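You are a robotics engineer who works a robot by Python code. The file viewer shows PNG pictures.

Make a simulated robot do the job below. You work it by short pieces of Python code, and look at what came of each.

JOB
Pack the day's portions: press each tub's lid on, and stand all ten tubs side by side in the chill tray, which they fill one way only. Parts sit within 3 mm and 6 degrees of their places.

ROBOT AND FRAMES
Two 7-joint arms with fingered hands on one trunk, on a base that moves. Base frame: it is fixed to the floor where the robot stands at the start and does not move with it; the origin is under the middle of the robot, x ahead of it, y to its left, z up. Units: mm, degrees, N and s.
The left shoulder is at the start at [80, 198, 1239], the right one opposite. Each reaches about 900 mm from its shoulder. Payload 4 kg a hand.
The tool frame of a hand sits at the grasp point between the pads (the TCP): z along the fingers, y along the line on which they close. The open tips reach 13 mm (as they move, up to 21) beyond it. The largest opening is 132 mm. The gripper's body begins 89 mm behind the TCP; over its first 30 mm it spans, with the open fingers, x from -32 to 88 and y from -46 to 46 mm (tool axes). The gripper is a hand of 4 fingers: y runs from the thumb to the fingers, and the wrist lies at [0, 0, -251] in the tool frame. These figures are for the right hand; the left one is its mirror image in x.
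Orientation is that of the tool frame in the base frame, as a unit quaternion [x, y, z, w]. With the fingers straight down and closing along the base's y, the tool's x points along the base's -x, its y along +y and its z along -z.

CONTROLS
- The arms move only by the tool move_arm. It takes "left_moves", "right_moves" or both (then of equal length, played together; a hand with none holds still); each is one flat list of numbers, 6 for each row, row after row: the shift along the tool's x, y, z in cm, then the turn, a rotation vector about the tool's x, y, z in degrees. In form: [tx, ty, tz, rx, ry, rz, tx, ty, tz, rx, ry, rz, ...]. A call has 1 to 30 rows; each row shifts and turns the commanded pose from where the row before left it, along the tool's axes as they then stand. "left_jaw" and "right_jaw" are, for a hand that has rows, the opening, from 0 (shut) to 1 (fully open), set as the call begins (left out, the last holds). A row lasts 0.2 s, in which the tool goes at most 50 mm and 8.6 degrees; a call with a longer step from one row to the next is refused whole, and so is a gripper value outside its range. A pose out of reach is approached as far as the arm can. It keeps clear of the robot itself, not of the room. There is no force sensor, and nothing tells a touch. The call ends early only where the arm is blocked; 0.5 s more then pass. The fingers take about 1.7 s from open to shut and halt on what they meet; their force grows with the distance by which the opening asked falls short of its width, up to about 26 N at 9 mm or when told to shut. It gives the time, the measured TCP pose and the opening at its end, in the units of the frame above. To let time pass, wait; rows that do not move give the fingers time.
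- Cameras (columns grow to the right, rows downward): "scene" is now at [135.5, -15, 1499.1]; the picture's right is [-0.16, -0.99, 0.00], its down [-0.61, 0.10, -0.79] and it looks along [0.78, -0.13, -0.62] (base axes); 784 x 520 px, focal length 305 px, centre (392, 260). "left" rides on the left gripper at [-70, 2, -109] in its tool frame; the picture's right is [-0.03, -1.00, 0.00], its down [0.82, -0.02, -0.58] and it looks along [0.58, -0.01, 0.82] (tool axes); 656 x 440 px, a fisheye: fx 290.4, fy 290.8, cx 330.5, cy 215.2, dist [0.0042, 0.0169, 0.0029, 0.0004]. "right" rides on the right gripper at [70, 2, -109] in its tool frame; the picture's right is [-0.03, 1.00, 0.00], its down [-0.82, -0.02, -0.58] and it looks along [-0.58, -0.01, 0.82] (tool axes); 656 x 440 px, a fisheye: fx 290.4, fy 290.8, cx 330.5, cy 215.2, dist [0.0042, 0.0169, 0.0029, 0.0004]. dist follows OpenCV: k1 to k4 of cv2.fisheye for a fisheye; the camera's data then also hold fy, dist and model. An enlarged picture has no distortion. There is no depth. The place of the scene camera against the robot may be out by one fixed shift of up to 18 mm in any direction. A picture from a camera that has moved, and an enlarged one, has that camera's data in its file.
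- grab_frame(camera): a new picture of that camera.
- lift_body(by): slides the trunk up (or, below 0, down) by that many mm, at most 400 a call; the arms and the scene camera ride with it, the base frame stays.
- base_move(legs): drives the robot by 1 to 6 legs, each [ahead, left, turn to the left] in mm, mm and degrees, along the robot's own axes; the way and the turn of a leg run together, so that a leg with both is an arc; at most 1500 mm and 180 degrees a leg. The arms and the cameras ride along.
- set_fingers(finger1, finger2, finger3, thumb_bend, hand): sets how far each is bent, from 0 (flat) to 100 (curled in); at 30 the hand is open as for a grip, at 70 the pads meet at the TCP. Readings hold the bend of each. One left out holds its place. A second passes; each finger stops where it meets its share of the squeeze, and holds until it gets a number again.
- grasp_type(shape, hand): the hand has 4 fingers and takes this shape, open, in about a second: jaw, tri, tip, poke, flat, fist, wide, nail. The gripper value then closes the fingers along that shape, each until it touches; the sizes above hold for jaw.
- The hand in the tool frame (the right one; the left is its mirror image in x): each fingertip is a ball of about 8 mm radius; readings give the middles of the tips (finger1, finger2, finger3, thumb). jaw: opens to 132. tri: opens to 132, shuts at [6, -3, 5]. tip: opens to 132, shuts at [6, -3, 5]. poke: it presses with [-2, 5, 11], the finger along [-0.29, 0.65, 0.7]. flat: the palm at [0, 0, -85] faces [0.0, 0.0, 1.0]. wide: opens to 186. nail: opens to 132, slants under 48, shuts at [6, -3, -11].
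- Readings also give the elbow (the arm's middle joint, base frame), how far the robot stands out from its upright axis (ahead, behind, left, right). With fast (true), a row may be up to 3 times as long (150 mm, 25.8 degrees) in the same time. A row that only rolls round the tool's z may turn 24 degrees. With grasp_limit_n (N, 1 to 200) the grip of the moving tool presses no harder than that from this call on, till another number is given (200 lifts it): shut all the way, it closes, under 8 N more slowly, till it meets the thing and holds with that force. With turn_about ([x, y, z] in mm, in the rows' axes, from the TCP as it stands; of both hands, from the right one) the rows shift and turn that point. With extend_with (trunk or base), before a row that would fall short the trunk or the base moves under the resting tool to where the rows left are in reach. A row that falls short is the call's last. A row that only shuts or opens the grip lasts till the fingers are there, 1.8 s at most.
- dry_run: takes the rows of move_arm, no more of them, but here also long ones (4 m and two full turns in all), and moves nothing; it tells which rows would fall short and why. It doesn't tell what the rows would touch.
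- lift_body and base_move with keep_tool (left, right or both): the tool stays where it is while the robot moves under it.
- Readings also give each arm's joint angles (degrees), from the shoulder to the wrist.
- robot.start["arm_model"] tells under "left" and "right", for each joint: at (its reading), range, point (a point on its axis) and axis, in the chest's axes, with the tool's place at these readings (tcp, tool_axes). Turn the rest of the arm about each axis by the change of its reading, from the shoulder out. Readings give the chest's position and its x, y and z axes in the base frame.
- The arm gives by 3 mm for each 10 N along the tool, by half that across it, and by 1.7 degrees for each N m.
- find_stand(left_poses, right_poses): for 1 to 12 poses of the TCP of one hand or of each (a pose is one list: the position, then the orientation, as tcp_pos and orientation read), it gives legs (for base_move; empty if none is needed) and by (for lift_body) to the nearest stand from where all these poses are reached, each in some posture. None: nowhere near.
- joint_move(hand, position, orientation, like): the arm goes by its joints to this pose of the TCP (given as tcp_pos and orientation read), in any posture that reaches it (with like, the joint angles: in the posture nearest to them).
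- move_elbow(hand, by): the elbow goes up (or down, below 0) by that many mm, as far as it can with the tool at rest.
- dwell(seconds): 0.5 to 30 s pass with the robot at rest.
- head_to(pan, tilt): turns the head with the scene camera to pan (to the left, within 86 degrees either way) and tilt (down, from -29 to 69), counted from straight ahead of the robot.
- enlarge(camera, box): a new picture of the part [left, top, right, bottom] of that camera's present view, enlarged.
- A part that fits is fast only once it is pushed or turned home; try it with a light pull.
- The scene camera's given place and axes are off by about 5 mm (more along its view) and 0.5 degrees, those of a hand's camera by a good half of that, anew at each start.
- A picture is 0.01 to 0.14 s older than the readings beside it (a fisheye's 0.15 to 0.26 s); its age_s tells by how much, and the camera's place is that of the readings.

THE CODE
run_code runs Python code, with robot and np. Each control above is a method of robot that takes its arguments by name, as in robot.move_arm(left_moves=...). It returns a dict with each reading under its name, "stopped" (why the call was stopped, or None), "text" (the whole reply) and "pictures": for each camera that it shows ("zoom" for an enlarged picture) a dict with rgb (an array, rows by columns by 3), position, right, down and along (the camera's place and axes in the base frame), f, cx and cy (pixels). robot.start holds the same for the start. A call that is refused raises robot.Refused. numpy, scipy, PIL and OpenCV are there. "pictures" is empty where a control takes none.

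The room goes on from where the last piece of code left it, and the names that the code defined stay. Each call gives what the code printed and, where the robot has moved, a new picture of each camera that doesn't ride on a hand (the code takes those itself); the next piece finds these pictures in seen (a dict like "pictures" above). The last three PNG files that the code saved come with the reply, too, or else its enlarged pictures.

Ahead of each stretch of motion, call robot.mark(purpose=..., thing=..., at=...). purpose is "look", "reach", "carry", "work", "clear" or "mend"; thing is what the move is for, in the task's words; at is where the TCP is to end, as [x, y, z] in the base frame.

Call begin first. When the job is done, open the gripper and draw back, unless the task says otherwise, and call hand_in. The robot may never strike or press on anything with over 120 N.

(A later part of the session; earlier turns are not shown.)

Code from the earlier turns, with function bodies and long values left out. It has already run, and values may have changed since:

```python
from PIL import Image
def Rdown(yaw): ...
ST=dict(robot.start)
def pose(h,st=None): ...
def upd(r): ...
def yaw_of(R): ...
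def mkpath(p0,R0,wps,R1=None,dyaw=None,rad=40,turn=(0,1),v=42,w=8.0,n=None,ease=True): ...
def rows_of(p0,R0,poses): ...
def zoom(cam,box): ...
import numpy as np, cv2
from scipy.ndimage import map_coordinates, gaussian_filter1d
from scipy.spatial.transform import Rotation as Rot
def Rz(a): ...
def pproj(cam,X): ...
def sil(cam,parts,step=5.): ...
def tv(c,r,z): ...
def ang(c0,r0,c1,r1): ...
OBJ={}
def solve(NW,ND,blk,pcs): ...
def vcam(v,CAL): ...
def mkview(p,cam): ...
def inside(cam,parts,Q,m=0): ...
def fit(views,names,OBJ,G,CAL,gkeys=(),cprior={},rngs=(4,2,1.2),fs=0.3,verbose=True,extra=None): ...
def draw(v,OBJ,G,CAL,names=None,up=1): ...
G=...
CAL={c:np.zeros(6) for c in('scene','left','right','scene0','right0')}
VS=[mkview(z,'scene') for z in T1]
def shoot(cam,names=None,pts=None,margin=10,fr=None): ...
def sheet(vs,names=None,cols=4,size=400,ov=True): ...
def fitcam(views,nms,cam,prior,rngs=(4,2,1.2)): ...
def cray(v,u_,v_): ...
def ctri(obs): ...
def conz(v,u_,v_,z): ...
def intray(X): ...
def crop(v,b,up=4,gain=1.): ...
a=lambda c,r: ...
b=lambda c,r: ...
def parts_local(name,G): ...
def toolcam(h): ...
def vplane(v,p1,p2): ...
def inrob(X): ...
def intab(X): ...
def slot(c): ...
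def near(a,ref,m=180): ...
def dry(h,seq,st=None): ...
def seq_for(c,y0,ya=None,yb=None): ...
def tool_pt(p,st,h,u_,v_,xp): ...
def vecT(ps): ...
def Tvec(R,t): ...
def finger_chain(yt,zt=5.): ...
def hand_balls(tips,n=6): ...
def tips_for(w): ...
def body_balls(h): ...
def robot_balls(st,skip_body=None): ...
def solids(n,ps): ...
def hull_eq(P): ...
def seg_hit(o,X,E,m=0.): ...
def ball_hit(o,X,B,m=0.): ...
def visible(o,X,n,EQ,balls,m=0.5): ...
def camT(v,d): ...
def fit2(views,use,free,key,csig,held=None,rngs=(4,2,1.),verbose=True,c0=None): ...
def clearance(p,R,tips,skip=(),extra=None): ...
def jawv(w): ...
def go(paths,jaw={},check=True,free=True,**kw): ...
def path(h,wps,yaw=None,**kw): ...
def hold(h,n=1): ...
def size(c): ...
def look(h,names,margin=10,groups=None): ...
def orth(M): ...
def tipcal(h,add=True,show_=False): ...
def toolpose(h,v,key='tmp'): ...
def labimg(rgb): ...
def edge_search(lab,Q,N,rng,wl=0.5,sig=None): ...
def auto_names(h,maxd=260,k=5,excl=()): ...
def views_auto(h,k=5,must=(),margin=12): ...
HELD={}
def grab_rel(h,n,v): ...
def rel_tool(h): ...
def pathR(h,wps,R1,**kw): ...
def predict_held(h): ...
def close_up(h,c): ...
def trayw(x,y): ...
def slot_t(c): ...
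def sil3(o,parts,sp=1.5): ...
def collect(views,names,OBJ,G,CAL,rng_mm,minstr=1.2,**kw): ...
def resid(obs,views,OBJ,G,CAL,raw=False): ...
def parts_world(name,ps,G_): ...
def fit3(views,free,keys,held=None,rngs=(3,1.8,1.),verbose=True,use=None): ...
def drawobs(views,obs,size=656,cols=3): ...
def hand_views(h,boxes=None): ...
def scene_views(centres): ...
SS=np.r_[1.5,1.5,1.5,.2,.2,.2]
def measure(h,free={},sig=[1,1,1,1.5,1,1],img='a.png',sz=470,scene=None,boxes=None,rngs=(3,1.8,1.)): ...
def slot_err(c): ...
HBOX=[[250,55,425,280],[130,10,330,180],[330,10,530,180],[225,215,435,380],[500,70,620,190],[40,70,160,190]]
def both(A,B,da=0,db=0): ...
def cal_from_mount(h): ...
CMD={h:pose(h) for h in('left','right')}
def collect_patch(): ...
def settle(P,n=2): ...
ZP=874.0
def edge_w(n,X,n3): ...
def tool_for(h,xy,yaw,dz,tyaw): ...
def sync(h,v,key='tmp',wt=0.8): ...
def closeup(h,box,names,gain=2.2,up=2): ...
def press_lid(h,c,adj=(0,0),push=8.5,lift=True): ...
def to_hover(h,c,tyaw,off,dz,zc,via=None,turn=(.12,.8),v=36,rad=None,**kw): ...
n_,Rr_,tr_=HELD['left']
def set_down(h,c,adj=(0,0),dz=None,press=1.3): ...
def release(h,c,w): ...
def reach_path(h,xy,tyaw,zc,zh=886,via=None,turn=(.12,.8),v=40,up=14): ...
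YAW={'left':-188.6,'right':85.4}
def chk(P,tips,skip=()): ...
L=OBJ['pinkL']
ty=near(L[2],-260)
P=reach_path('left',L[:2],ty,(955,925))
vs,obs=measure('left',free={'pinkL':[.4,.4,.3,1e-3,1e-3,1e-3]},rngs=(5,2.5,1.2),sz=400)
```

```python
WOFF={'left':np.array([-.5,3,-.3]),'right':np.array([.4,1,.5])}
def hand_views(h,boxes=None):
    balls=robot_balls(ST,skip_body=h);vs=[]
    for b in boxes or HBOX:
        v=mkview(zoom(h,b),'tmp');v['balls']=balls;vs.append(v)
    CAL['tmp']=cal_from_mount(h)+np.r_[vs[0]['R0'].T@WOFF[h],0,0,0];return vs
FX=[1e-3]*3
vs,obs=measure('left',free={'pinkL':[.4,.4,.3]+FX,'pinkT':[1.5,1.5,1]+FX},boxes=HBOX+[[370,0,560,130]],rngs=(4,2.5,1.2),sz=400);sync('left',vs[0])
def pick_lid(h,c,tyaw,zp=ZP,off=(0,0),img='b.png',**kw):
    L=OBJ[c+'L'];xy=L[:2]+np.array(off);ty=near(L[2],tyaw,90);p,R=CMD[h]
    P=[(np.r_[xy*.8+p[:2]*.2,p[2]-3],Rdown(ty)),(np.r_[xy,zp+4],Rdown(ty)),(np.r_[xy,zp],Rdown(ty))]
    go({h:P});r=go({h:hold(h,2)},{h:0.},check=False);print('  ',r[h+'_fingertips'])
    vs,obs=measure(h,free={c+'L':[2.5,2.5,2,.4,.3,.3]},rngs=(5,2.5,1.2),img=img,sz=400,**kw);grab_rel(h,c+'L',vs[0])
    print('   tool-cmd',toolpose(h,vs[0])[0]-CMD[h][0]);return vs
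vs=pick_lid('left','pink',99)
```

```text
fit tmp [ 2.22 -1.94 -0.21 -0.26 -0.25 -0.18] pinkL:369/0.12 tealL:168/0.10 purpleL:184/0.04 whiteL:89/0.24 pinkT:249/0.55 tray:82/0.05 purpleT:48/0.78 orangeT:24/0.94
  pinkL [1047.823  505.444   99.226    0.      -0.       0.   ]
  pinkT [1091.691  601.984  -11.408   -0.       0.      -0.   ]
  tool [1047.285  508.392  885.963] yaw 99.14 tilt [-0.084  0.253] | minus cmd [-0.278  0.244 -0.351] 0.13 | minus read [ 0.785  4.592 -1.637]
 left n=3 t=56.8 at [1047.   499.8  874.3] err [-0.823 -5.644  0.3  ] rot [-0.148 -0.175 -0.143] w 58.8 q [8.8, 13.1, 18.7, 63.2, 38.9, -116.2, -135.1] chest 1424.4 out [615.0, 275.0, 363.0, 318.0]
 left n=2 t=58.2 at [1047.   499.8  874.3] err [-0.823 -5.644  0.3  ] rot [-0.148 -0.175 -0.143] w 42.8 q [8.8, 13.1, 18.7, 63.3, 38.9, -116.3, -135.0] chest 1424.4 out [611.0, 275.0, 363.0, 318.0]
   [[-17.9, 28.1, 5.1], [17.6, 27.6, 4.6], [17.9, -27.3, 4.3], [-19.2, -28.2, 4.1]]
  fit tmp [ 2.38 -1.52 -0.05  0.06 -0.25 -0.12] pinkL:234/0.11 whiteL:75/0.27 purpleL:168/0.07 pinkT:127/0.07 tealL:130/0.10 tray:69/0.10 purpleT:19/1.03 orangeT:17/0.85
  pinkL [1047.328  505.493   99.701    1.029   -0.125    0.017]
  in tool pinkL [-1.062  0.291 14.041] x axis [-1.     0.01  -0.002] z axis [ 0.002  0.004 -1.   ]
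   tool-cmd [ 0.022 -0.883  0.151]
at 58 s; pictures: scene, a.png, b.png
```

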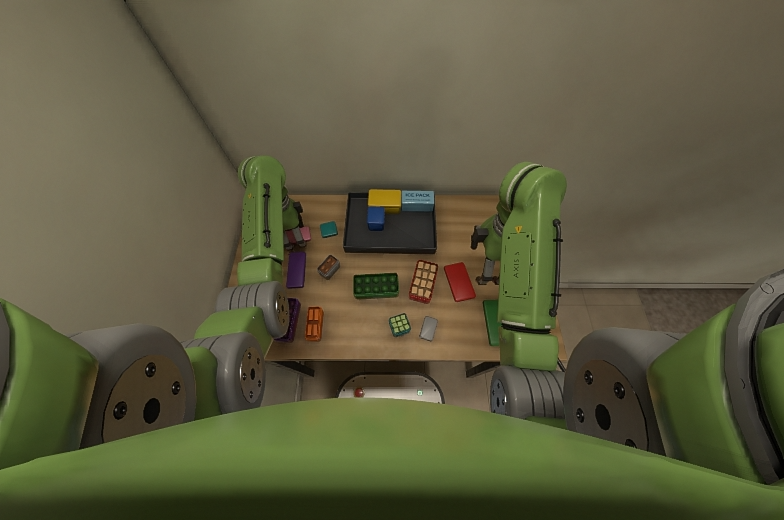

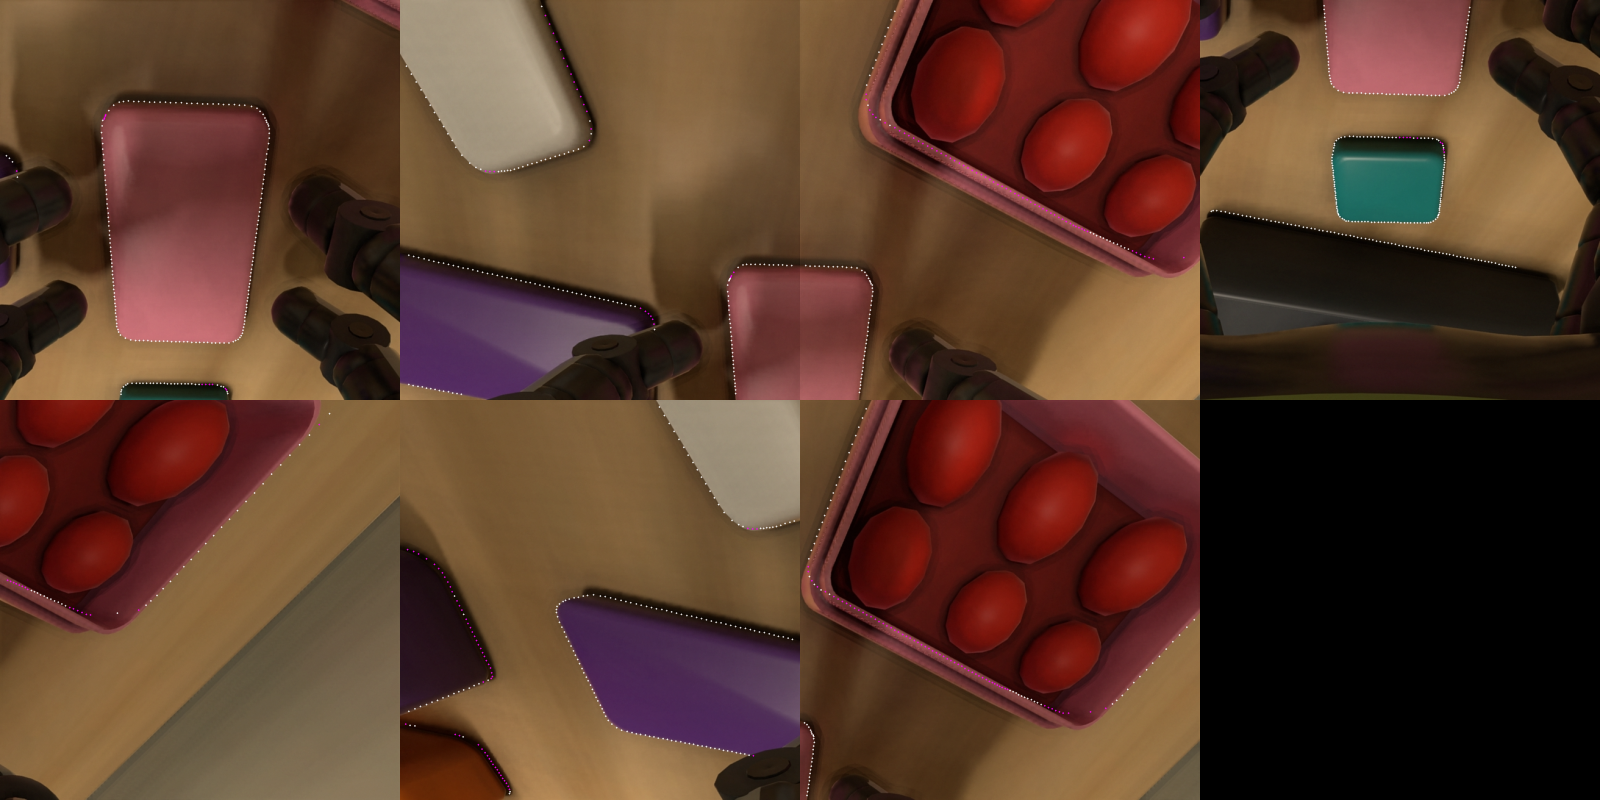

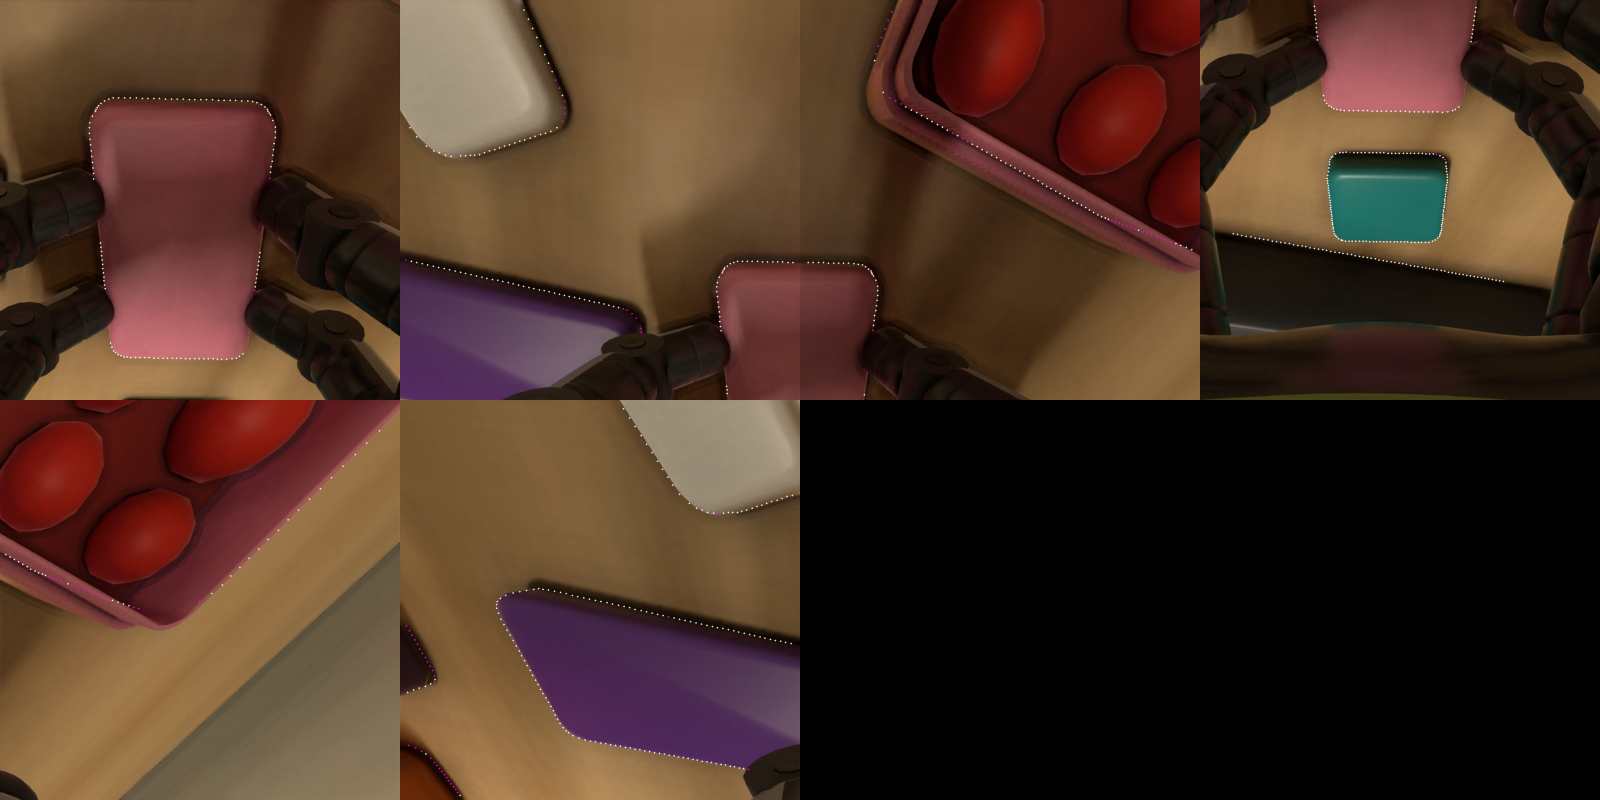

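```python
def edge_search(lab,Q,N,rng,wl=0.5,sig=None):
    s=np.arange(-rng-3,rng+4.01,0.25);T=np.c_[-N[:,1],N[:,0]];pr=0
    for o in(-1.5,0,1.5):
        X=Q[:,None,:]+N[:,None,:]*s[None,:,None]+o*T[:,None,:]-0.5
        pr=pr+np.stack([map_coordinates(lab[...,c],[X[...,1],X[...,0]],order=1,mode='nearest') for c in range(lab.shape[2])],-1)/3
    g=gaussian_filter1d(pr,2.5,axis=1,order=1)*4
    m=np.sqrt((wl*g[...,0])**2+g[...,1]**2+g[...,2]**2)
    mw=m*np.exp(-0.5*(s/(sig or rng*1.3))**2)
    if lab.shape[2]==5:
        gc=gaussian_filter1d(pr[...,3:],5,axis=1,order=1)*4;mw=np.sqrt(mw)*(0.5+np.linalg.norm(gc,axis=2))
        ch=gaussian_filter1d(pr[...,3:],3,axis=1);d=np.linalg.norm(ch-ch[:,-4:].mean(1,keepdims=True),axis=2)
        do=np.concatenate([d[:,12:],np.zeros((len(d),12))],1);mw=mw/(1+(do/4.)**2)
    pk=np.zeros_like(m,bool);pk[:,1:-1]=(m[:,1:-1]>=m[:,:-2])&(m[:,1:-1]>m[:,2:]);pk[:,abs(s)>rng]=False
    pk&=m>0.15*np.where(pk,m,0).max(1,keepdims=True)
    k=np.argmax(np.where(pk,mw,0),1);k=np.clip(k,1,len(s)-2);r=np.arange(len(k))
    a,b,c=m[r,k-1],m[r,k],m[r,k+1];off=s[k]+0.25*0.5*(a-c)/np.minimum(a-2*b+c,-1e-9)
    h,w=lab.shape[:2];e=min(rng,6)+2;ok=pk[r,k]&(Q[:,0]>e)&(Q[:,0]<w-e)&(Q[:,1]>e)&(Q[:,1]<h-e)
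    return off,b,ok
CAL['sceneA']=np.array([8.694,13.932,-2.08,-0.143,-0.015,0.001])
for v in VS: v['cam']='sceneA'
OBJ['pinkT']=np.r_[1092.1,597.0,-11.3]
vs,obs=measure('left',free={'pinkT':[1.,1.,.7]+FX},sig=[.7,.7,.7,1,.4,.4],boxes=HBOX+[[370,0,560,130]],rngs=(2.5,1.5,1.),sz=400)
a=OBJ['pinkT'].copy()
ob=fit3([VS[0]],{'pinkT':[1.,1.,.7]+FX},{'sceneA':SS*1e-3},use=['pinkT'],rngs=(2,1.2));print(OBJ['pinkT'])
Image.fromarray(drawobs([VS[0]],ob,784)).save('b.png');OBJ['pinkT']=a
```

```text
fit tmp [ 2.07 -0.88 -0.52  0.24 -0.11 -0.01] pinkL:247/0.05 whiteL:76/0.07 purpleL:166/0.08 pinkT:255/0.15 tealL:130/0.12 tray:68/0.04 purpleT:19/0.63 orangeT:9/0.95
  pinkT [1091.698  596.969  -11.264    0.      -0.       0.   ]
  pinkL [1047.327  506.037   99.711    2.067    0.139   -0.088]
  in tool pinkL [-1.45   0.27  13.531] x axis [-1.     0.01  -0.003] z axis [ 0.003  0.004 -1.   ]
  fit sceneA [ 0.  0.  0. -0.  0. -0.] pinkT:190/0.09
[1091.863  597.346  -11.251    0.      -0.       0.   ]
at 58 s; pictures: a.png, b.png
```

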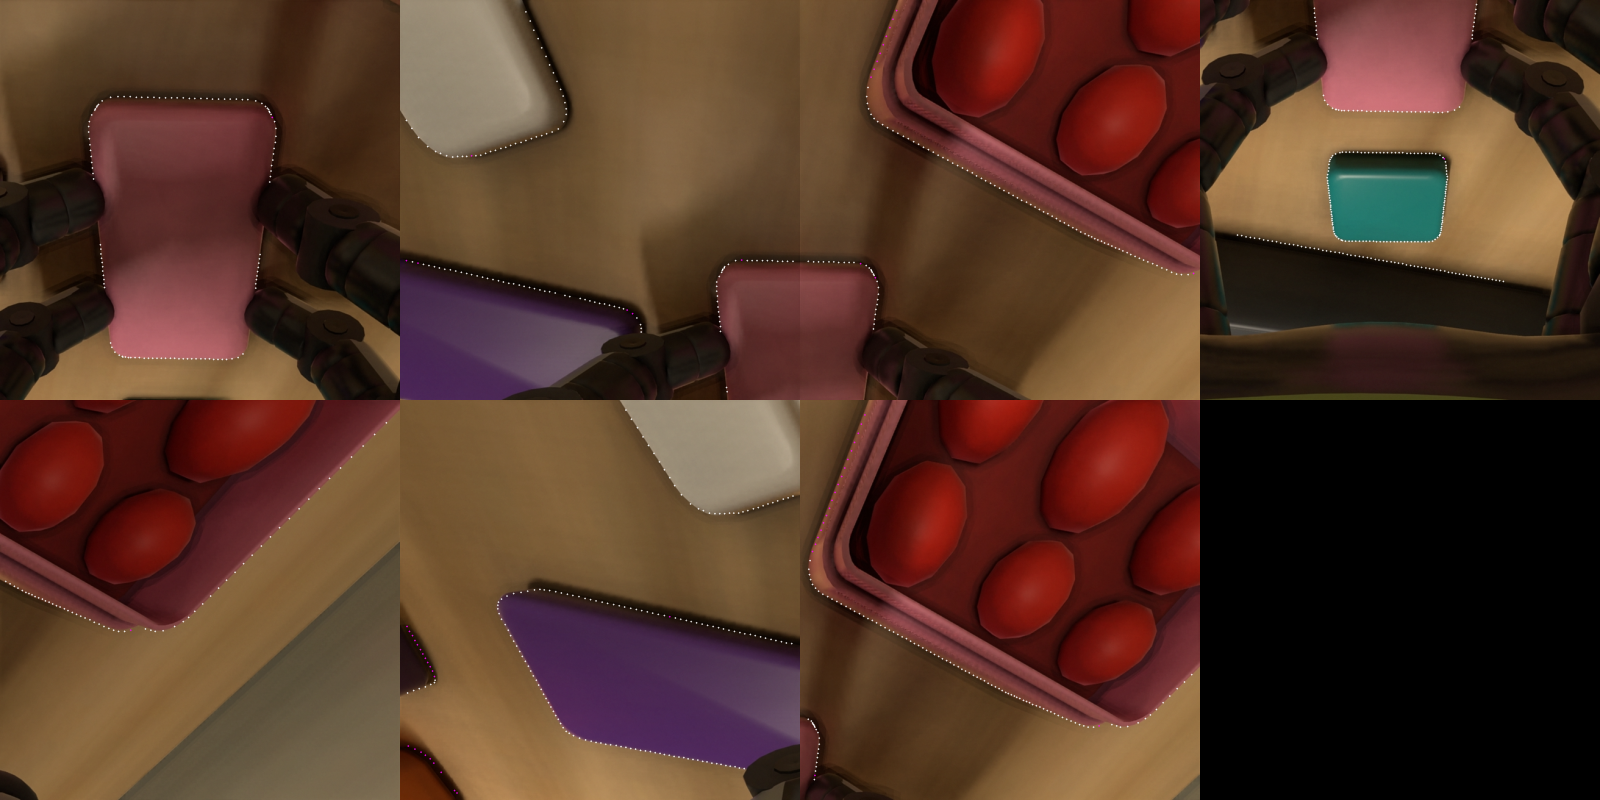

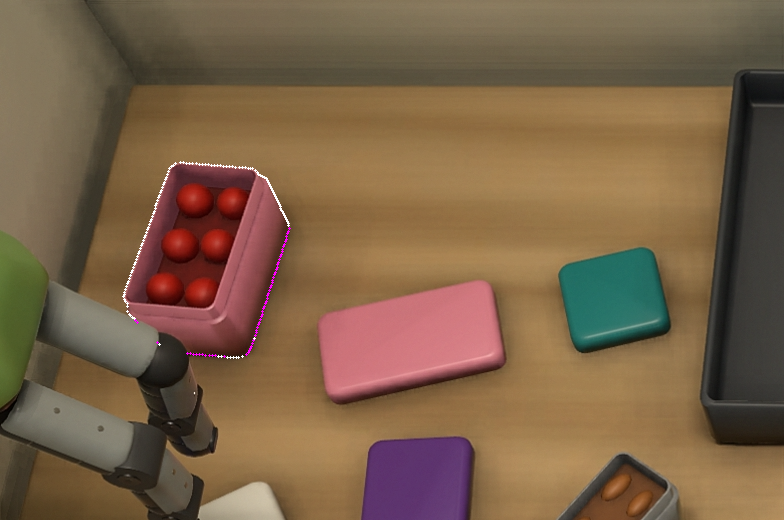

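```python
OBJ['pinkT']=np.r_[1091.8,597.1,-11.26]
def wall_gap(h,P,tips):
    Bt=np.vstack([hand_balls(tips),[[(70 if h=='right' else -70),0,-118,25]],[[0,0,-250,58]]]);gl=[];gb=[]
    for p,R in P:
        W=(Bt[:,:3]@R.T+p-[1219.35,653.68,0])@Rz(5.9).T;gl.append(6-(W[:,1]+Bt[:,3]).max());gb.append(23-(W[:,0]+Bt[:,3]).max())
    return round(min(gl),1),round(min(gb),1)
def lid_over(h,c,tyaw,via=None,turn=(.2,.85),v=34,hov=10,run=True,rad=None):
    p,R=CMD[h];T=OBJ[c+'T'];pt,Rt_=tool_for(h,T[:2],T[2],G['H']+hov,tyaw);zc=pt[2]+10
    P=pathR(h,[np.r_[p[:2],zc+2]]+[np.r_[q,zc+2] for q in (via or [])]+[np.r_[pt[:2],zc],pt],Rt_,rad=rad or [24]+[60]*len(via or [])+[9],turn=turn,v=v,dyaw=near(yaw_of(Rt_),tyaw,360)-near(yaw_of(R),YAW[h],360))
    chk(P,ST[h+'_fingertips'],[c+'L']);g=wall_gap(h,P,ST[h+'_fingertips']);print('  walls',g,len(P));assert min(g)>4
    if not run: return P
    robot.mark(purpose='carry',thing=c+' lid',at=[float(a) for a in pt])
    r=go({h:settle(P)});YAW[h]=tyaw;print('  ',r[h+'_fingertips'])
def lid_check(h,c,scene=None,box=None,**kw):
    vs,obs=measure(h,free={c+'T':[.3,.3,.2]+FX},scene=scene,sig=[.7,.7,.7,1,.4,.4],rngs=(4,2,1.1),sz=400,**kw);sync(h,vs[0])
    print('lid-tub',OBJ[c+'L'][:2]-OBJ[c+'T'][:2],(OBJ[c+'L'][2]-OBJ[c+'T'][2]+45)%90-45)
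    if box: Image.fromarray(closeup(h,box,[c+'L',c+'T'],gain=1.8,up=1.6)[:700]).save('b.png')
lid_over('left','pink',-191.5,turn=(.17,.68))
lid_check('left','pink',scene=[OBJ['pinkT'][:2]+[0,-60]],box=[260,60,390,190])
```

```text
near: []
  walls (np.float64(8.6), np.float64(84.6)) 12
 left n=14 t=62.0 at [1090.8  590.8  926.1] err [-2.463 -6.288  1.39 ] rot [ 0.318 -0.263  0.239] w 42.8 q [18.5, 23.0, 24.6, 49.1, 39.8, -118.5, -74.4] chest 1421.3 out [631.0, 275.0, 433.0, 318.0]
   [[-17.9, 28.1, 5.1], [17.6, 27.6, 4.6], [17.9, -27.3, 4.3], [-19.2, -28.2, 4.1]]
  fit tmp [ 1.09  0.28  1.53  0.02 -0.25 -0.01] pinkL:250/0.05 pinkT:144/0.16 tealL:186/0.08 purpleL:96/0.53 tray:63/0.11
  fit stmp [ 0.   -0.31 -0.06 -0.02 -0.01  0.02] pinkL:9/0.59 tealL:128/0.03 whiteL:15/0.06 purpleL:53/0.04 pinkT:35/0.94 greyT:40/0.04 tray:77/0.04
  pinkT [1091.682  597.172  -11.258    0.       0.       0.   ]
  pinkL [1090.904  596.459  168.93    52.88     0.215   -0.099]
  in tool pinkL [-1.489  0.367 13.664] x axis [-1.     0.013 -0.003] z axis [ 0.003  0.004 -1.   ]
  tool [1092.378  596.52   925.628] yaw 168.16 tilt [ 0.249 -0.259] | minus cmd [-0.885 -0.568  0.919] -0.00 | minus read [ 1.578  5.72  -0.472]
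lid-tub [-0.778 -0.713] 0.18843590272226152
at 62 s; pictures: scene, a.png, b.png
```

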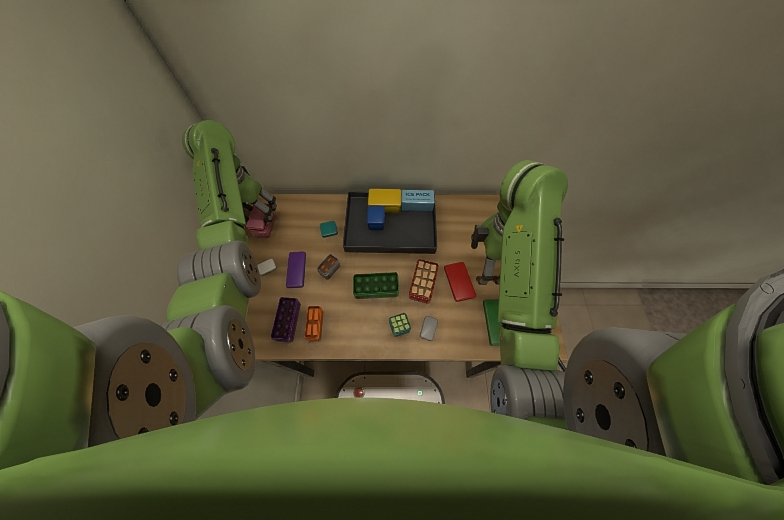

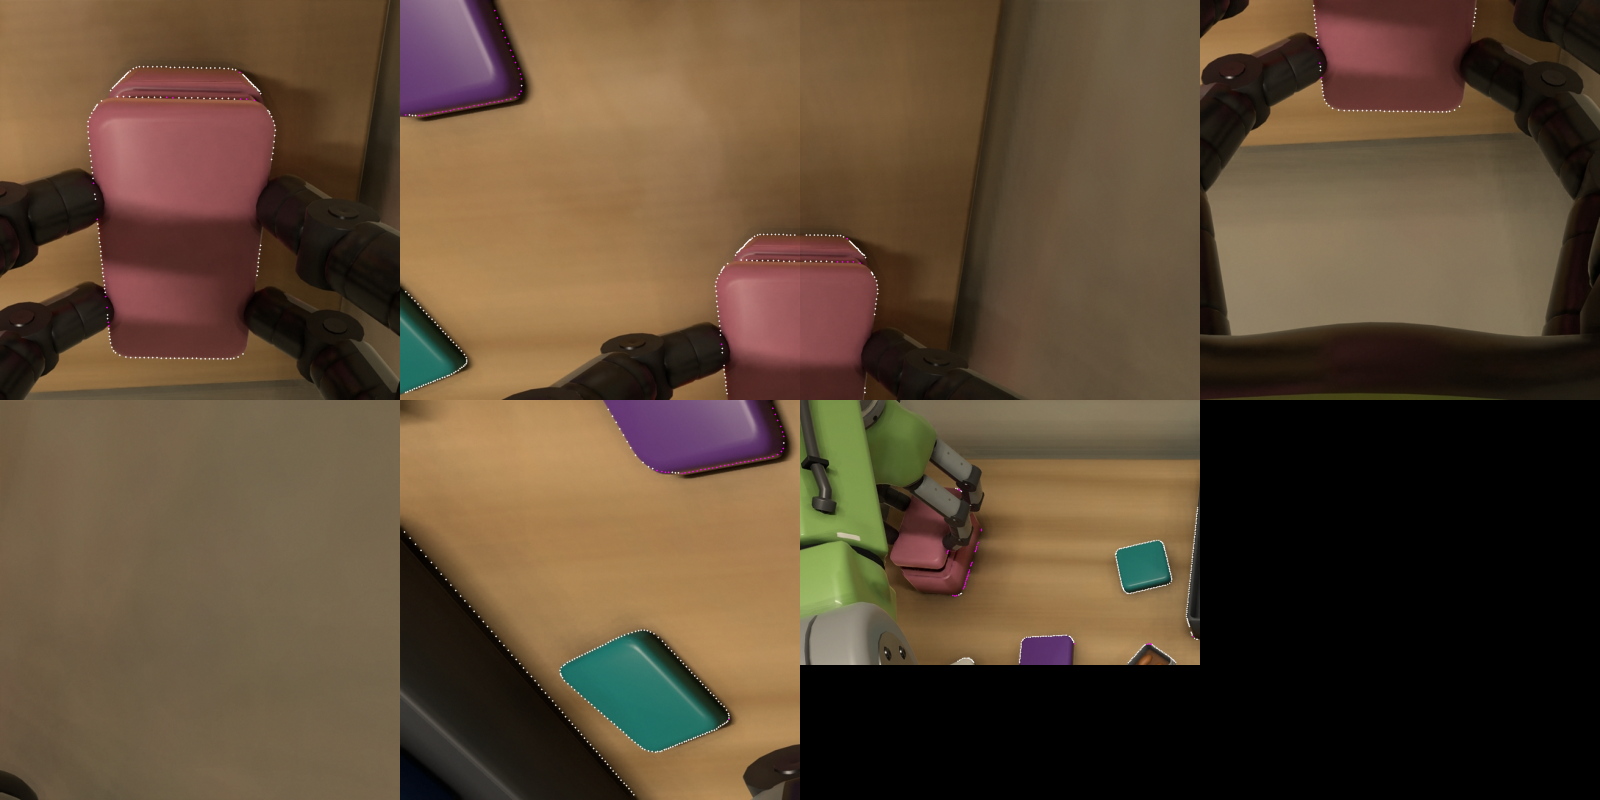

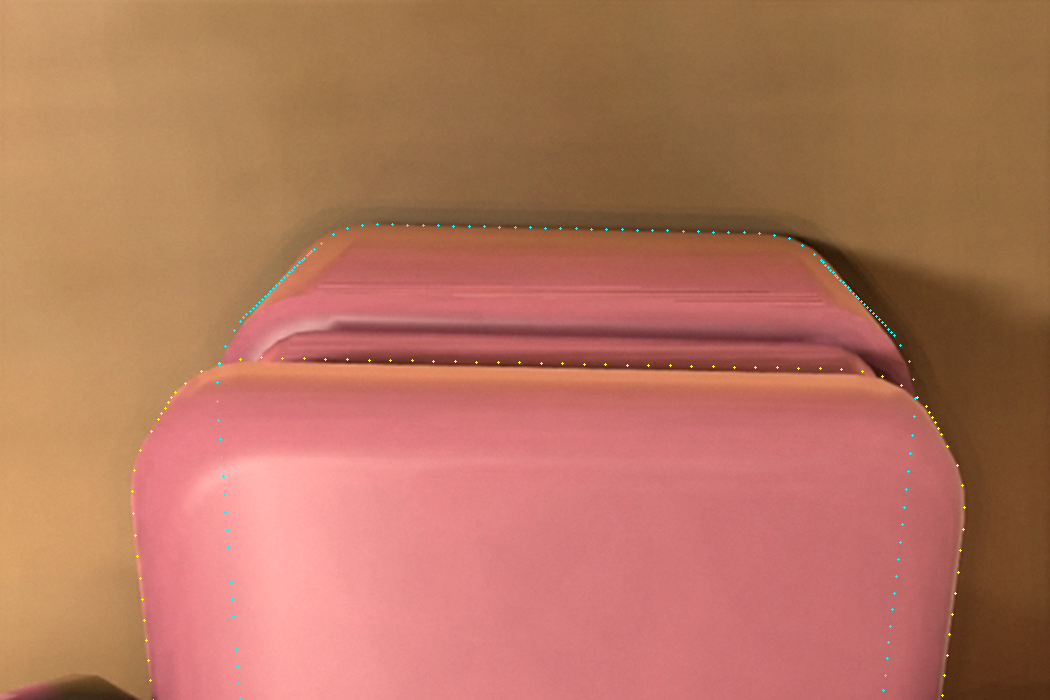

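```python
ok=press_lid('left','pink',adj=(-0.15,0))
if ok:
    close_up('left','pink');vs,obs=measure('left',sig=[.7,.7,.7,1,.4,.4],rngs=(4,2,1.1),img=None);sync('left',vs[0])
    Image.fromarray(closeup('left',[260,60,390,190],['pinkC'],gain=1.8,up=1.4)[:600]).save('b.png')
```

```text
left n=5 t=63.3 at [1092.7  592.5  908. ] err [-0.352 -4.742  2.358] rot [-0.138 -0.216  0.318] w 42.8 q [18.8, 24.7, 21.5, 47.2, 37.9, -114.1, -77.1] chest 1421.4 out [630.0, 275.0, 435.0, 318.0]
  short of seat by 1.9 [[-17.9, 28.1, 5.1], [17.6, 27.6, 4.6], [17.9, -27.3, 4.3], [-19.2, -28.2, 4.1]]
 left n=3 t=63.9 at [1092.7  592.3  906.7] err [-0.352 -4.942  8.558] rot [-0.06  -0.57   0.318] w 42.9 q [18.7, 25.3, 20.7, 46.7, 37.2, -112.9, -77.7] chest 1421.5 out [629.0, 275.0, 435.0, 319.0]
  pressed, gave by 8.1 [[-18.0, 29.6, 3.5], [17.6, 27.6, 4.6], [17.9, -27.3, 4.3], [-18.8, -27.0, 4.4]]
 left n=5 t=65.3 at [1093.1  591.5  925.5] err [ 0.048 -5.742 -0.142] rot [-0.24  -0.09   0.318] w 42.7 q [18.7, 23.2, 24.7, 48.3, 40.2, -118.3, -74.7] chest 1419.3 out [632.0, 275.0, 434.0, 318.0]
[[-18.3, 29.0, 4.3], [17.6, 27.6, 4.6], [17.9, -27.3, 4.3], [-18.8, -27.0, 4.4]]
  fit tmp [ 0.78 -1.39  0.54  0.   -0.16 -0.11] pinkC:327/0.08 tealL:190/0.06 purpleL:97/0.33 tray:65/0.04
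  pinkC [1090.527  595.654  169.098   18.137   -0.268    0.114]
  in tool pinkC [-1.544  0.331 47.648] x axis [-1.     0.013 -0.007] z axis [ 0.007  0.005 -1.   ]
  tool [1091.919  596.197  924.866] yaw 168.33 tilt [-0.319 -0.117] | minus cmd [-1.134 -1.045 -0.776] 0.35 | minus read [-1.181  4.697 -0.634]
at 65 s; pictures: scene, b.png
```

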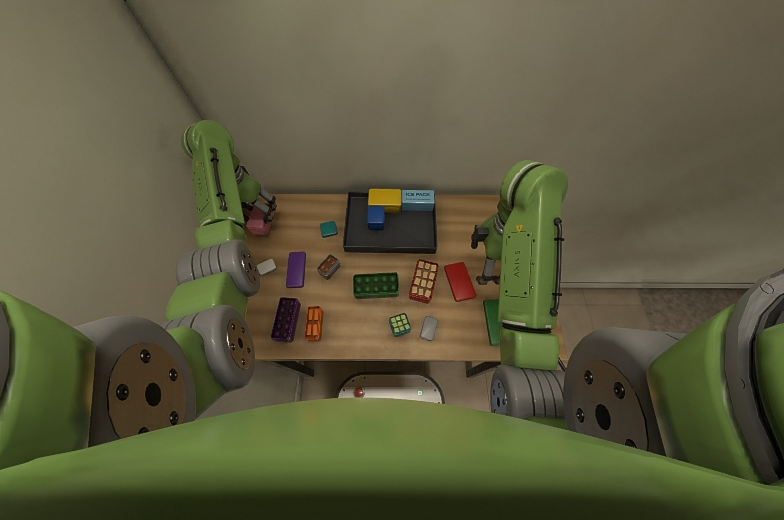

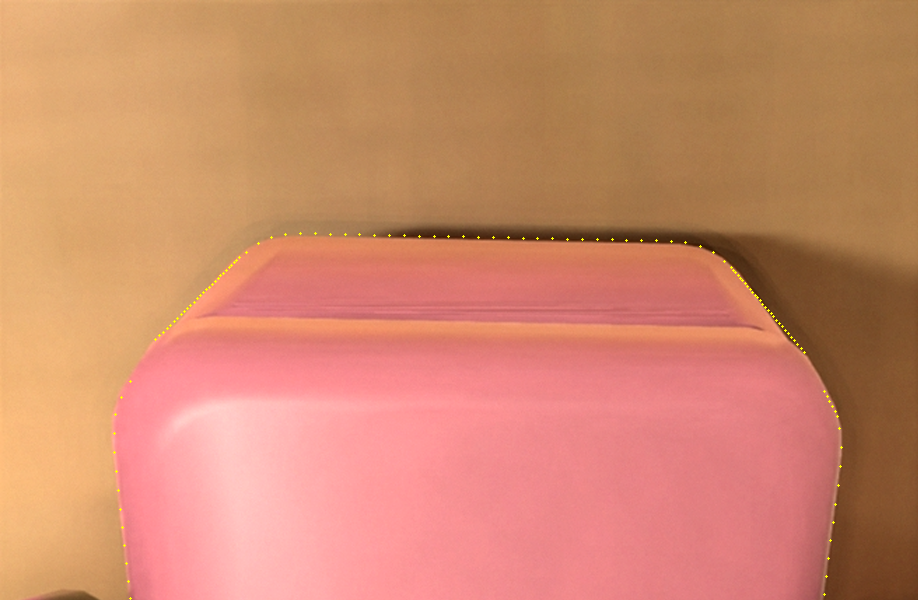

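```python
def warp(h,p):
    return np.array(p,float)-([0,0.008*(p[1]-267),0] if h=='left' else 0)
def go(paths,jaw={},check=True,free=True,**kw):
    n=max(len(p) for p in paths.values());args={}
    for h,P in paths.items():
        P=list(P)+[P[-1]]*(n-len(P));args[h+'_moves']=rows_of(warp(h,CMD[h][0]),CMD[h][1],[(warp(h,a),b) for a,b in P])
    assert n<=30,n
    if check:
        t=robot.dry_run(**args)['text']
        if 'fall short' in t: print(t);raise RuntimeError('dry run falls short')
    for h,j in jaw.items(): args[h+'_jaw']=j
    r=upd(robot.move_arm(**args,**kw))
    for h,P in paths.items():
        CMD[h]=(np.array(P[-1][0],float),P[-1][1]);p,R=pose(h)
        e=p-CMD[h][0];er=Rot.from_matrix(R@CMD[h][1].T).as_rotvec(degrees=True)
        print(f' {h} n={n} t={r["time_s"]} at',p,'err',e.round(1),'rot',er.round(1),'w',r[h+'_gripper_width'],'q',r[h+'_joint angles'],'chest',r['chest position'][2])
        if r['stopped']: CMD[h]=(p,R)
    if r['stopped']: print('STOPPED',r['stopped']);raise RuntimeError('stopped')
    return r
def hand_views(h,boxes=None):
    balls=robot_balls(ST,skip_body=h);vs=[];p=pose(h)[0]
    for b in boxes or HBOX:
        v=mkview(zoom(h,b),'tmp');v['balls']=balls;vs.append(v)
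    CAL['tmp']=cal_from_mount(h)+np.r_[vs[0]['R0'].T@(WOFF[h]+p-warp(h,p)),0,0,0];return vs
WOFF['left']=np.array([-.3,1.8,-.6])
def predict_held(h):
    Rt,tt=rel_tool(h);p,R=pose(h);OBJ[HELD[h][0]]=Tvec(R@Rt,2*p-warp(h,p)+WOFF[h]+R@tt)
r=to_hover('left','pink',-187,[-4,4],G['tF']+8,73,v=40);YAW['left']=-187
def tray_check(h,c,free=(),img='a.png',**kw):
    fr={k+'C':[.7,.7,.4,.1,1e-3,1e-3] for k in free}
    vs,obs=measure(h,free=fr,scene=[OBJ['tray']],sig=[.7,.7,.7,1,.4,.4],rngs=(4,2,1.1),sz=400,img=img,**kw)
    o=OBJ[c+'C'];R,t=vecT(o);e=slot_err(c);e[:2]=intray(t+R[:,2]*38)[:2]-slot_t(c)
    print(c,'lid error',e.round(2),{k:slot_err(k).round(1).tolist() for k in free});return vs
vs=tray_check('left','pink',['yellow','blue']);sync('left',vs[0])
```

```text
path [(1092, 596, 947), (1090, 580, 979), (1086, 540, 980), (1082, 501, 980), (1078, 461, 980), (1074, 422, 980), (1070, 382, 980), (1066, 343, 980), (1062, 303, 980), (1058, 263, 980), (1054, 224, 980), (1050, 184, 980), (1046, 145, 980), (1044, 129, 950), (1044, 129, 933)]
 left n=17 t=69.6 at [1043.6  126.9  932.2] err [-0.4 -2.1 -0.3] rot [ 0.4  0.2 -0.2] w 42.7 q [-31.2, 41.5, 17.9, 27.3, 33.0, -105.1, -27.7] chest 1417.4
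  fit tmp [ 0.34  1.48  1.01  0.02 -0.16 -0.17] tray:247/0.02 ice:98/0.03 pinkC:317/0.09 blueC:124/0.15 tealL:23/0.12
  fit stmp [-0.13  0.05 -0.3   0.02 -0.01  0.02] redT:28/0.03 tray:91/0.10 pinkC:57/0.15
  yellowC [1118.931  236.94    83.158   17.753   -0.       0.   ]
  blueC [1062.113  265.876   -6.678   17.759    0.       0.   ]
  pinkC [1043.006  130.275  172.845   25.023    0.505    0.517]
  in tool pinkC [-1.396  0.336 47.441] x axis [-1.     0.013 -0.009] z axis [ 0.009  0.007 -1.   ]
pink lid error [-3.5   5.4  -0.28  7.22] {'yellow': [-1.4, 0.5, 0.0, -0.0], 'blue': [-1.1, -1.6, 0.2, -0.0]}
  tool [1044.494  130.385  931.54 ] yaw 172.13 tilt [0.295 0.179] | minus cmd [ 0.476  1.421 -0.988] -0.23 | minus read [ 0.894  3.485 -0.66 ]
at 70 s; pictures: scene, a.png
```

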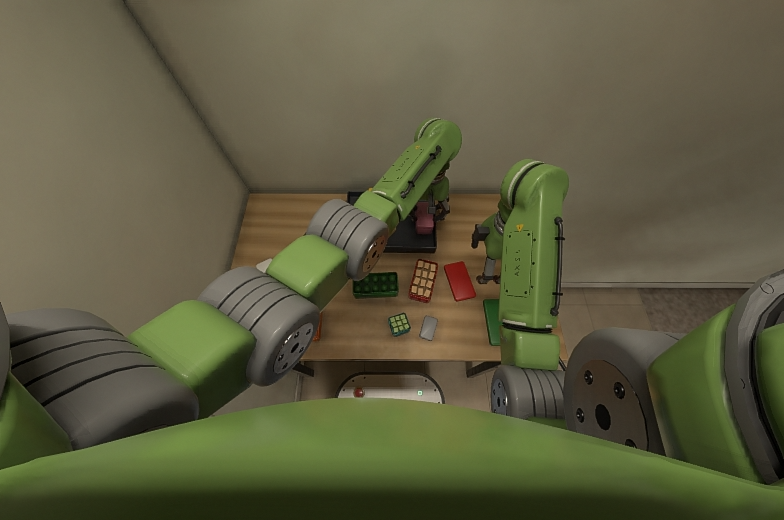

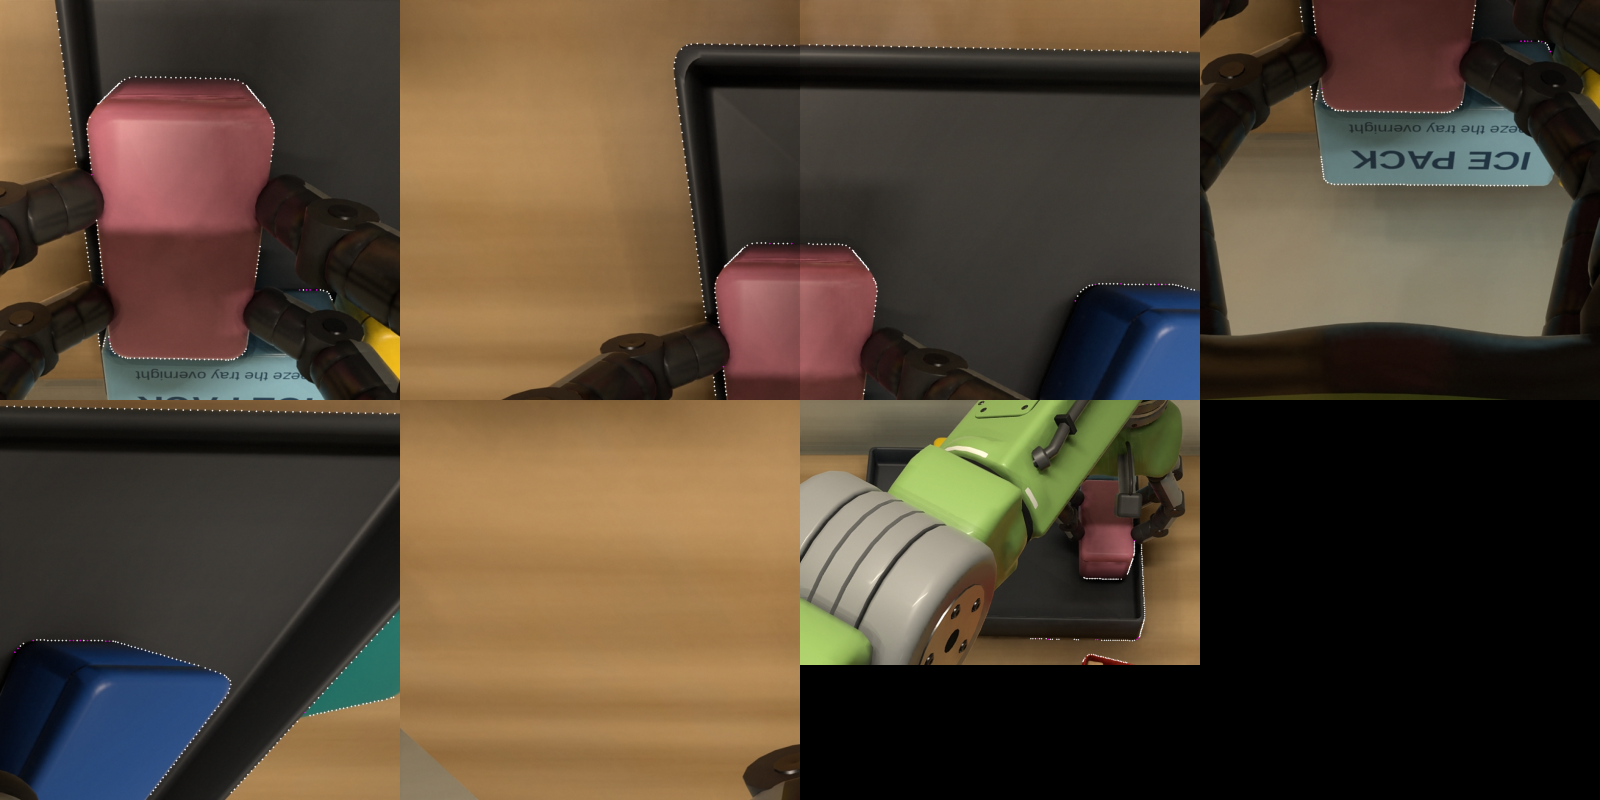

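```python
r=set_down('left','pink',adj=(0.2,0.2))
vs=tray_check('left','pink',['blue'],img=None)
e=slot_err('pink')
if abs(e[:2]).max()<1.3:
    release('left','pink',54)
    L=OBJ['tealL'];ty=near(L[2],-260,90)
    P=reach_path('left',L[:2],ty,(950,945),turn=(.1,.85));chk(P,tips_for(58));print(wall_gap('left',P,tips_for(58)));YAW['left']=ty
    robot.mark(purpose='reach',thing='teal lid',at=[float(L[0]),float(L[1]),ZP])
    r=go({'left':settle(P)},{'left':jawv(57)})
    vs,obs=measure('left',free={'tealL':[.4,.4,.3]+FX},rngs=(4,2,1.1),sz=400);sync('left',vs[0])
    def tray_survey(cs,img='b.png',sg=1.2):
        sv=scene_views([OBJ['tray']]);ob=fit3(sv,{c+'C':[sg,sg,1,.15,1e-3,1e-3] for c in cs},{'stmp':SS},rngs=(2.5,1.5,.9))
        print({c:slot_err(c).round(1).tolist() for c in cs})
        if img: Image.fromarray(drawobs(sv,ob,784)).save(img)
    tray_survey(['yellow','blue','pink'])
```

```text
left n=5 t=70.7 at [1045.8  124.5  923.6] err [-1.7 -0.3  0.6] rot [-0.2 -0.1 -0.2] w 42.7 q [-31.3, 44.3, 14.4, 25.9, 31.5, -101.6, -29.2] chest 1417.5
  fit tmp [ 2.31  0.69 -0.39 -0.01 -0.03 -0.04] tray:177/0.02 ice:93/0.02 pinkC:305/0.07 blueC:113/0.12 tealL:9/0.08
  fit stmp [-0.03 -0.19  0.12 -0.01 -0.01  0.02] redT:28/0.05 tray:99/0.10 pinkC:22/0.09
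  blueC [1061.957  265.51    -6.621   17.748    0.       0.   ]
  pinkC [1045.688  125.578  172.962   17.61     0.042    0.223]
  in tool pinkC [-1.463  0.296 47.37 ] x axis [-1.     0.014 -0.01 ] z axis [ 0.01   0.007 -1.   ]
pink lid error [-0.51  1.34 -0.16 -0.19] {'blue': [-1.3, -2.0, 0.3, -0.1]}
at 71 s; pictures: scene, 746_zoom.png, 747_zoom.png, 749_zoom.png
```

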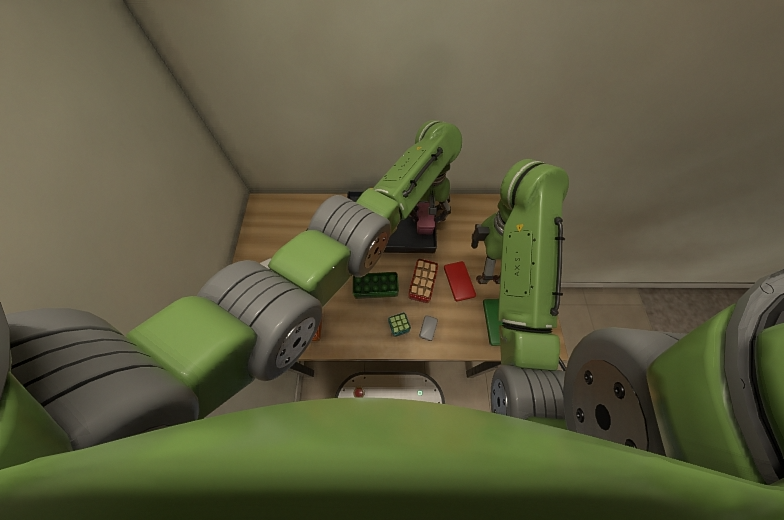

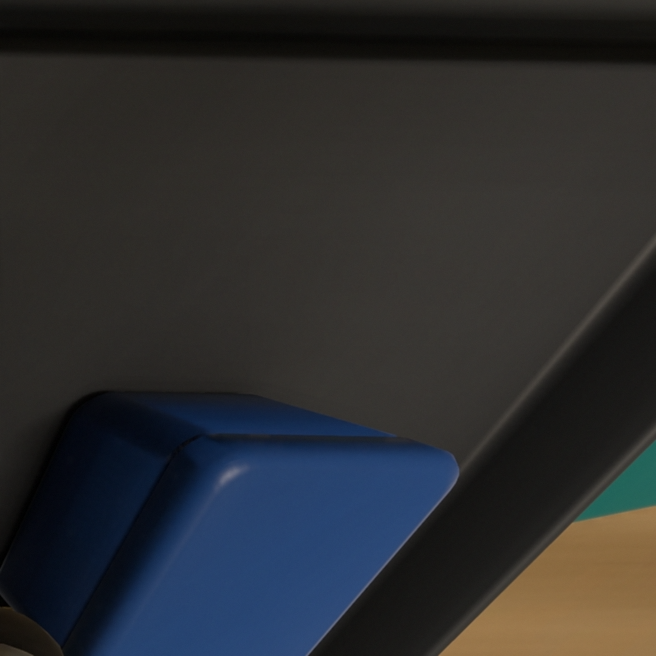

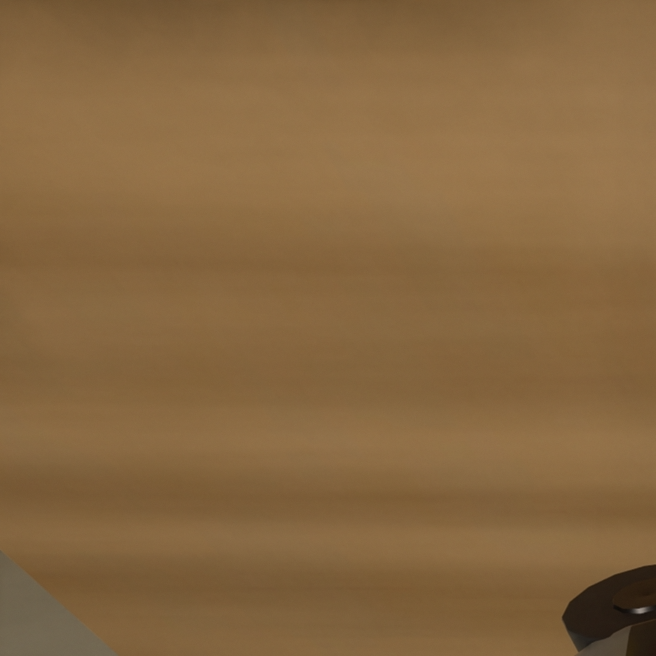

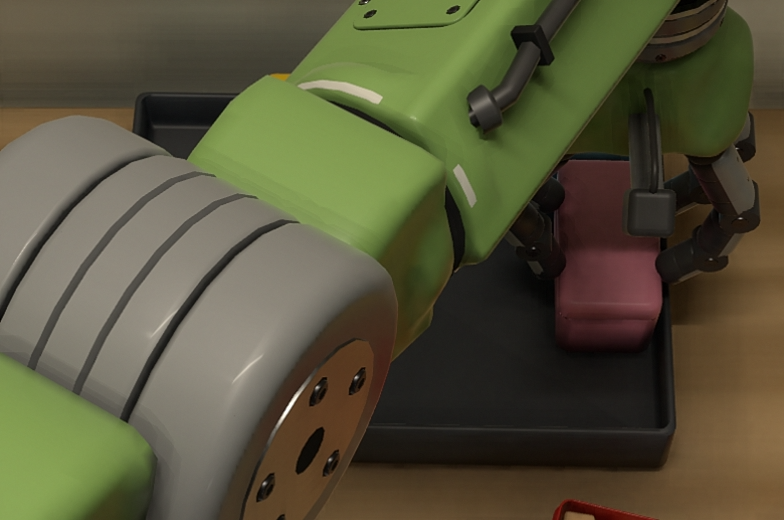

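```python
release('left','pink',54)
L=OBJ['tealL'];ty=near(L[2],-260,90)
P=reach_path('left',L[:2],ty,(950,948),turn=(.1,.85));chk(P,tips_for(58));print(wall_gap('left',P,tips_for(58)));YAW['left']=ty
robot.mark(purpose='reach',thing='teal lid',at=[float(L[0]),float(L[1]),ZP])
r=go({'left':settle(P)},{'left':jawv(56)})
vs,obs=measure('left',free={'tealL':[.4,.4,.3]+FX},rngs=(4,2,1.1),sz=400);sync('left',vs[0])
def tray_survey(cs,img='b.png',sg=1.2):
    sv=scene_views([OBJ['tray']]);ob=fit3(sv,{c+'C':[sg,sg,1,.15,1e-3,1e-3] for c in cs},{'stmp':SS},rngs=(2.5,1.5,.9))
    print({c:slot_err(c).round(1).tolist() for c in cs})
    if img: Image.fromarray(drawobs(sv,ob,784)).save(img)
tray_survey(['yellow','blue','pink'])
```

```text
left n=1 t=72.1 at [1046.6  125.1  923.3] err [-0.9  0.3  0.3] rot [-0.2 -0.1 -0.2] w 55.9 q [-31.3, 44.6, 14.0, 25.7, 31.3, -101.2, -29.4] chest 1417.4
   [[-18.1, 35.6, 4.4], [17.5, 36.3, 5.0], [17.0, -34.8, 4.4], [-18.6, -36.6, 5.3]]
  near: [(0, [('pinkC', 5.8)])]
(np.float64(172.3), np.float64(81.5))
 left n=17 t=76.3 at [1059.4  407.5  886. ] err [-2.4 -2.4  0. ] rot [-0.   0.2  0.2] w 57.4 q [-2.4, 13.4, 27.6, 52.8, 38.3, -114.9, -123.7] chest 1420.2
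  fit tmp [ 2.83 -1.03 -0.46  0.08 -0.09 -0.04] tealL:252/0.12 tray:94/0.13 purpleL:71/0.15 greyT:194/0.27 yellowC:37/0.20 blueC:68/0.13 greenT:33/0.98
  tealL [1061.498  409.745    9.839    0.      -0.      -0.   ]
  tool [1061.095  411.258  884.892] yaw 100.05 tilt [-0.069  0.227] | minus cmd [-0.73   1.355 -1.108] 0.14 | minus read [ 1.695  3.758 -1.108]
  fit stmp [-0.81  0.49  0.73  0.04  0.05 -0.04] greyT:36/0.13 redT:25/0.03 tray:370/0.06 ice:135/0.17 yellowC:149/0.10 blueC:148/0.11 pinkC:189/0.10
{'yellow': [-1.0, 0.3, -0.2, -0.0], 'blue': [-1.2, -0.4, -0.0, -0.0], 'pink': [-0.9, 1.6, -0.0, 0.0]}
at 76 s; pictures: scene, a.png, b.png
```

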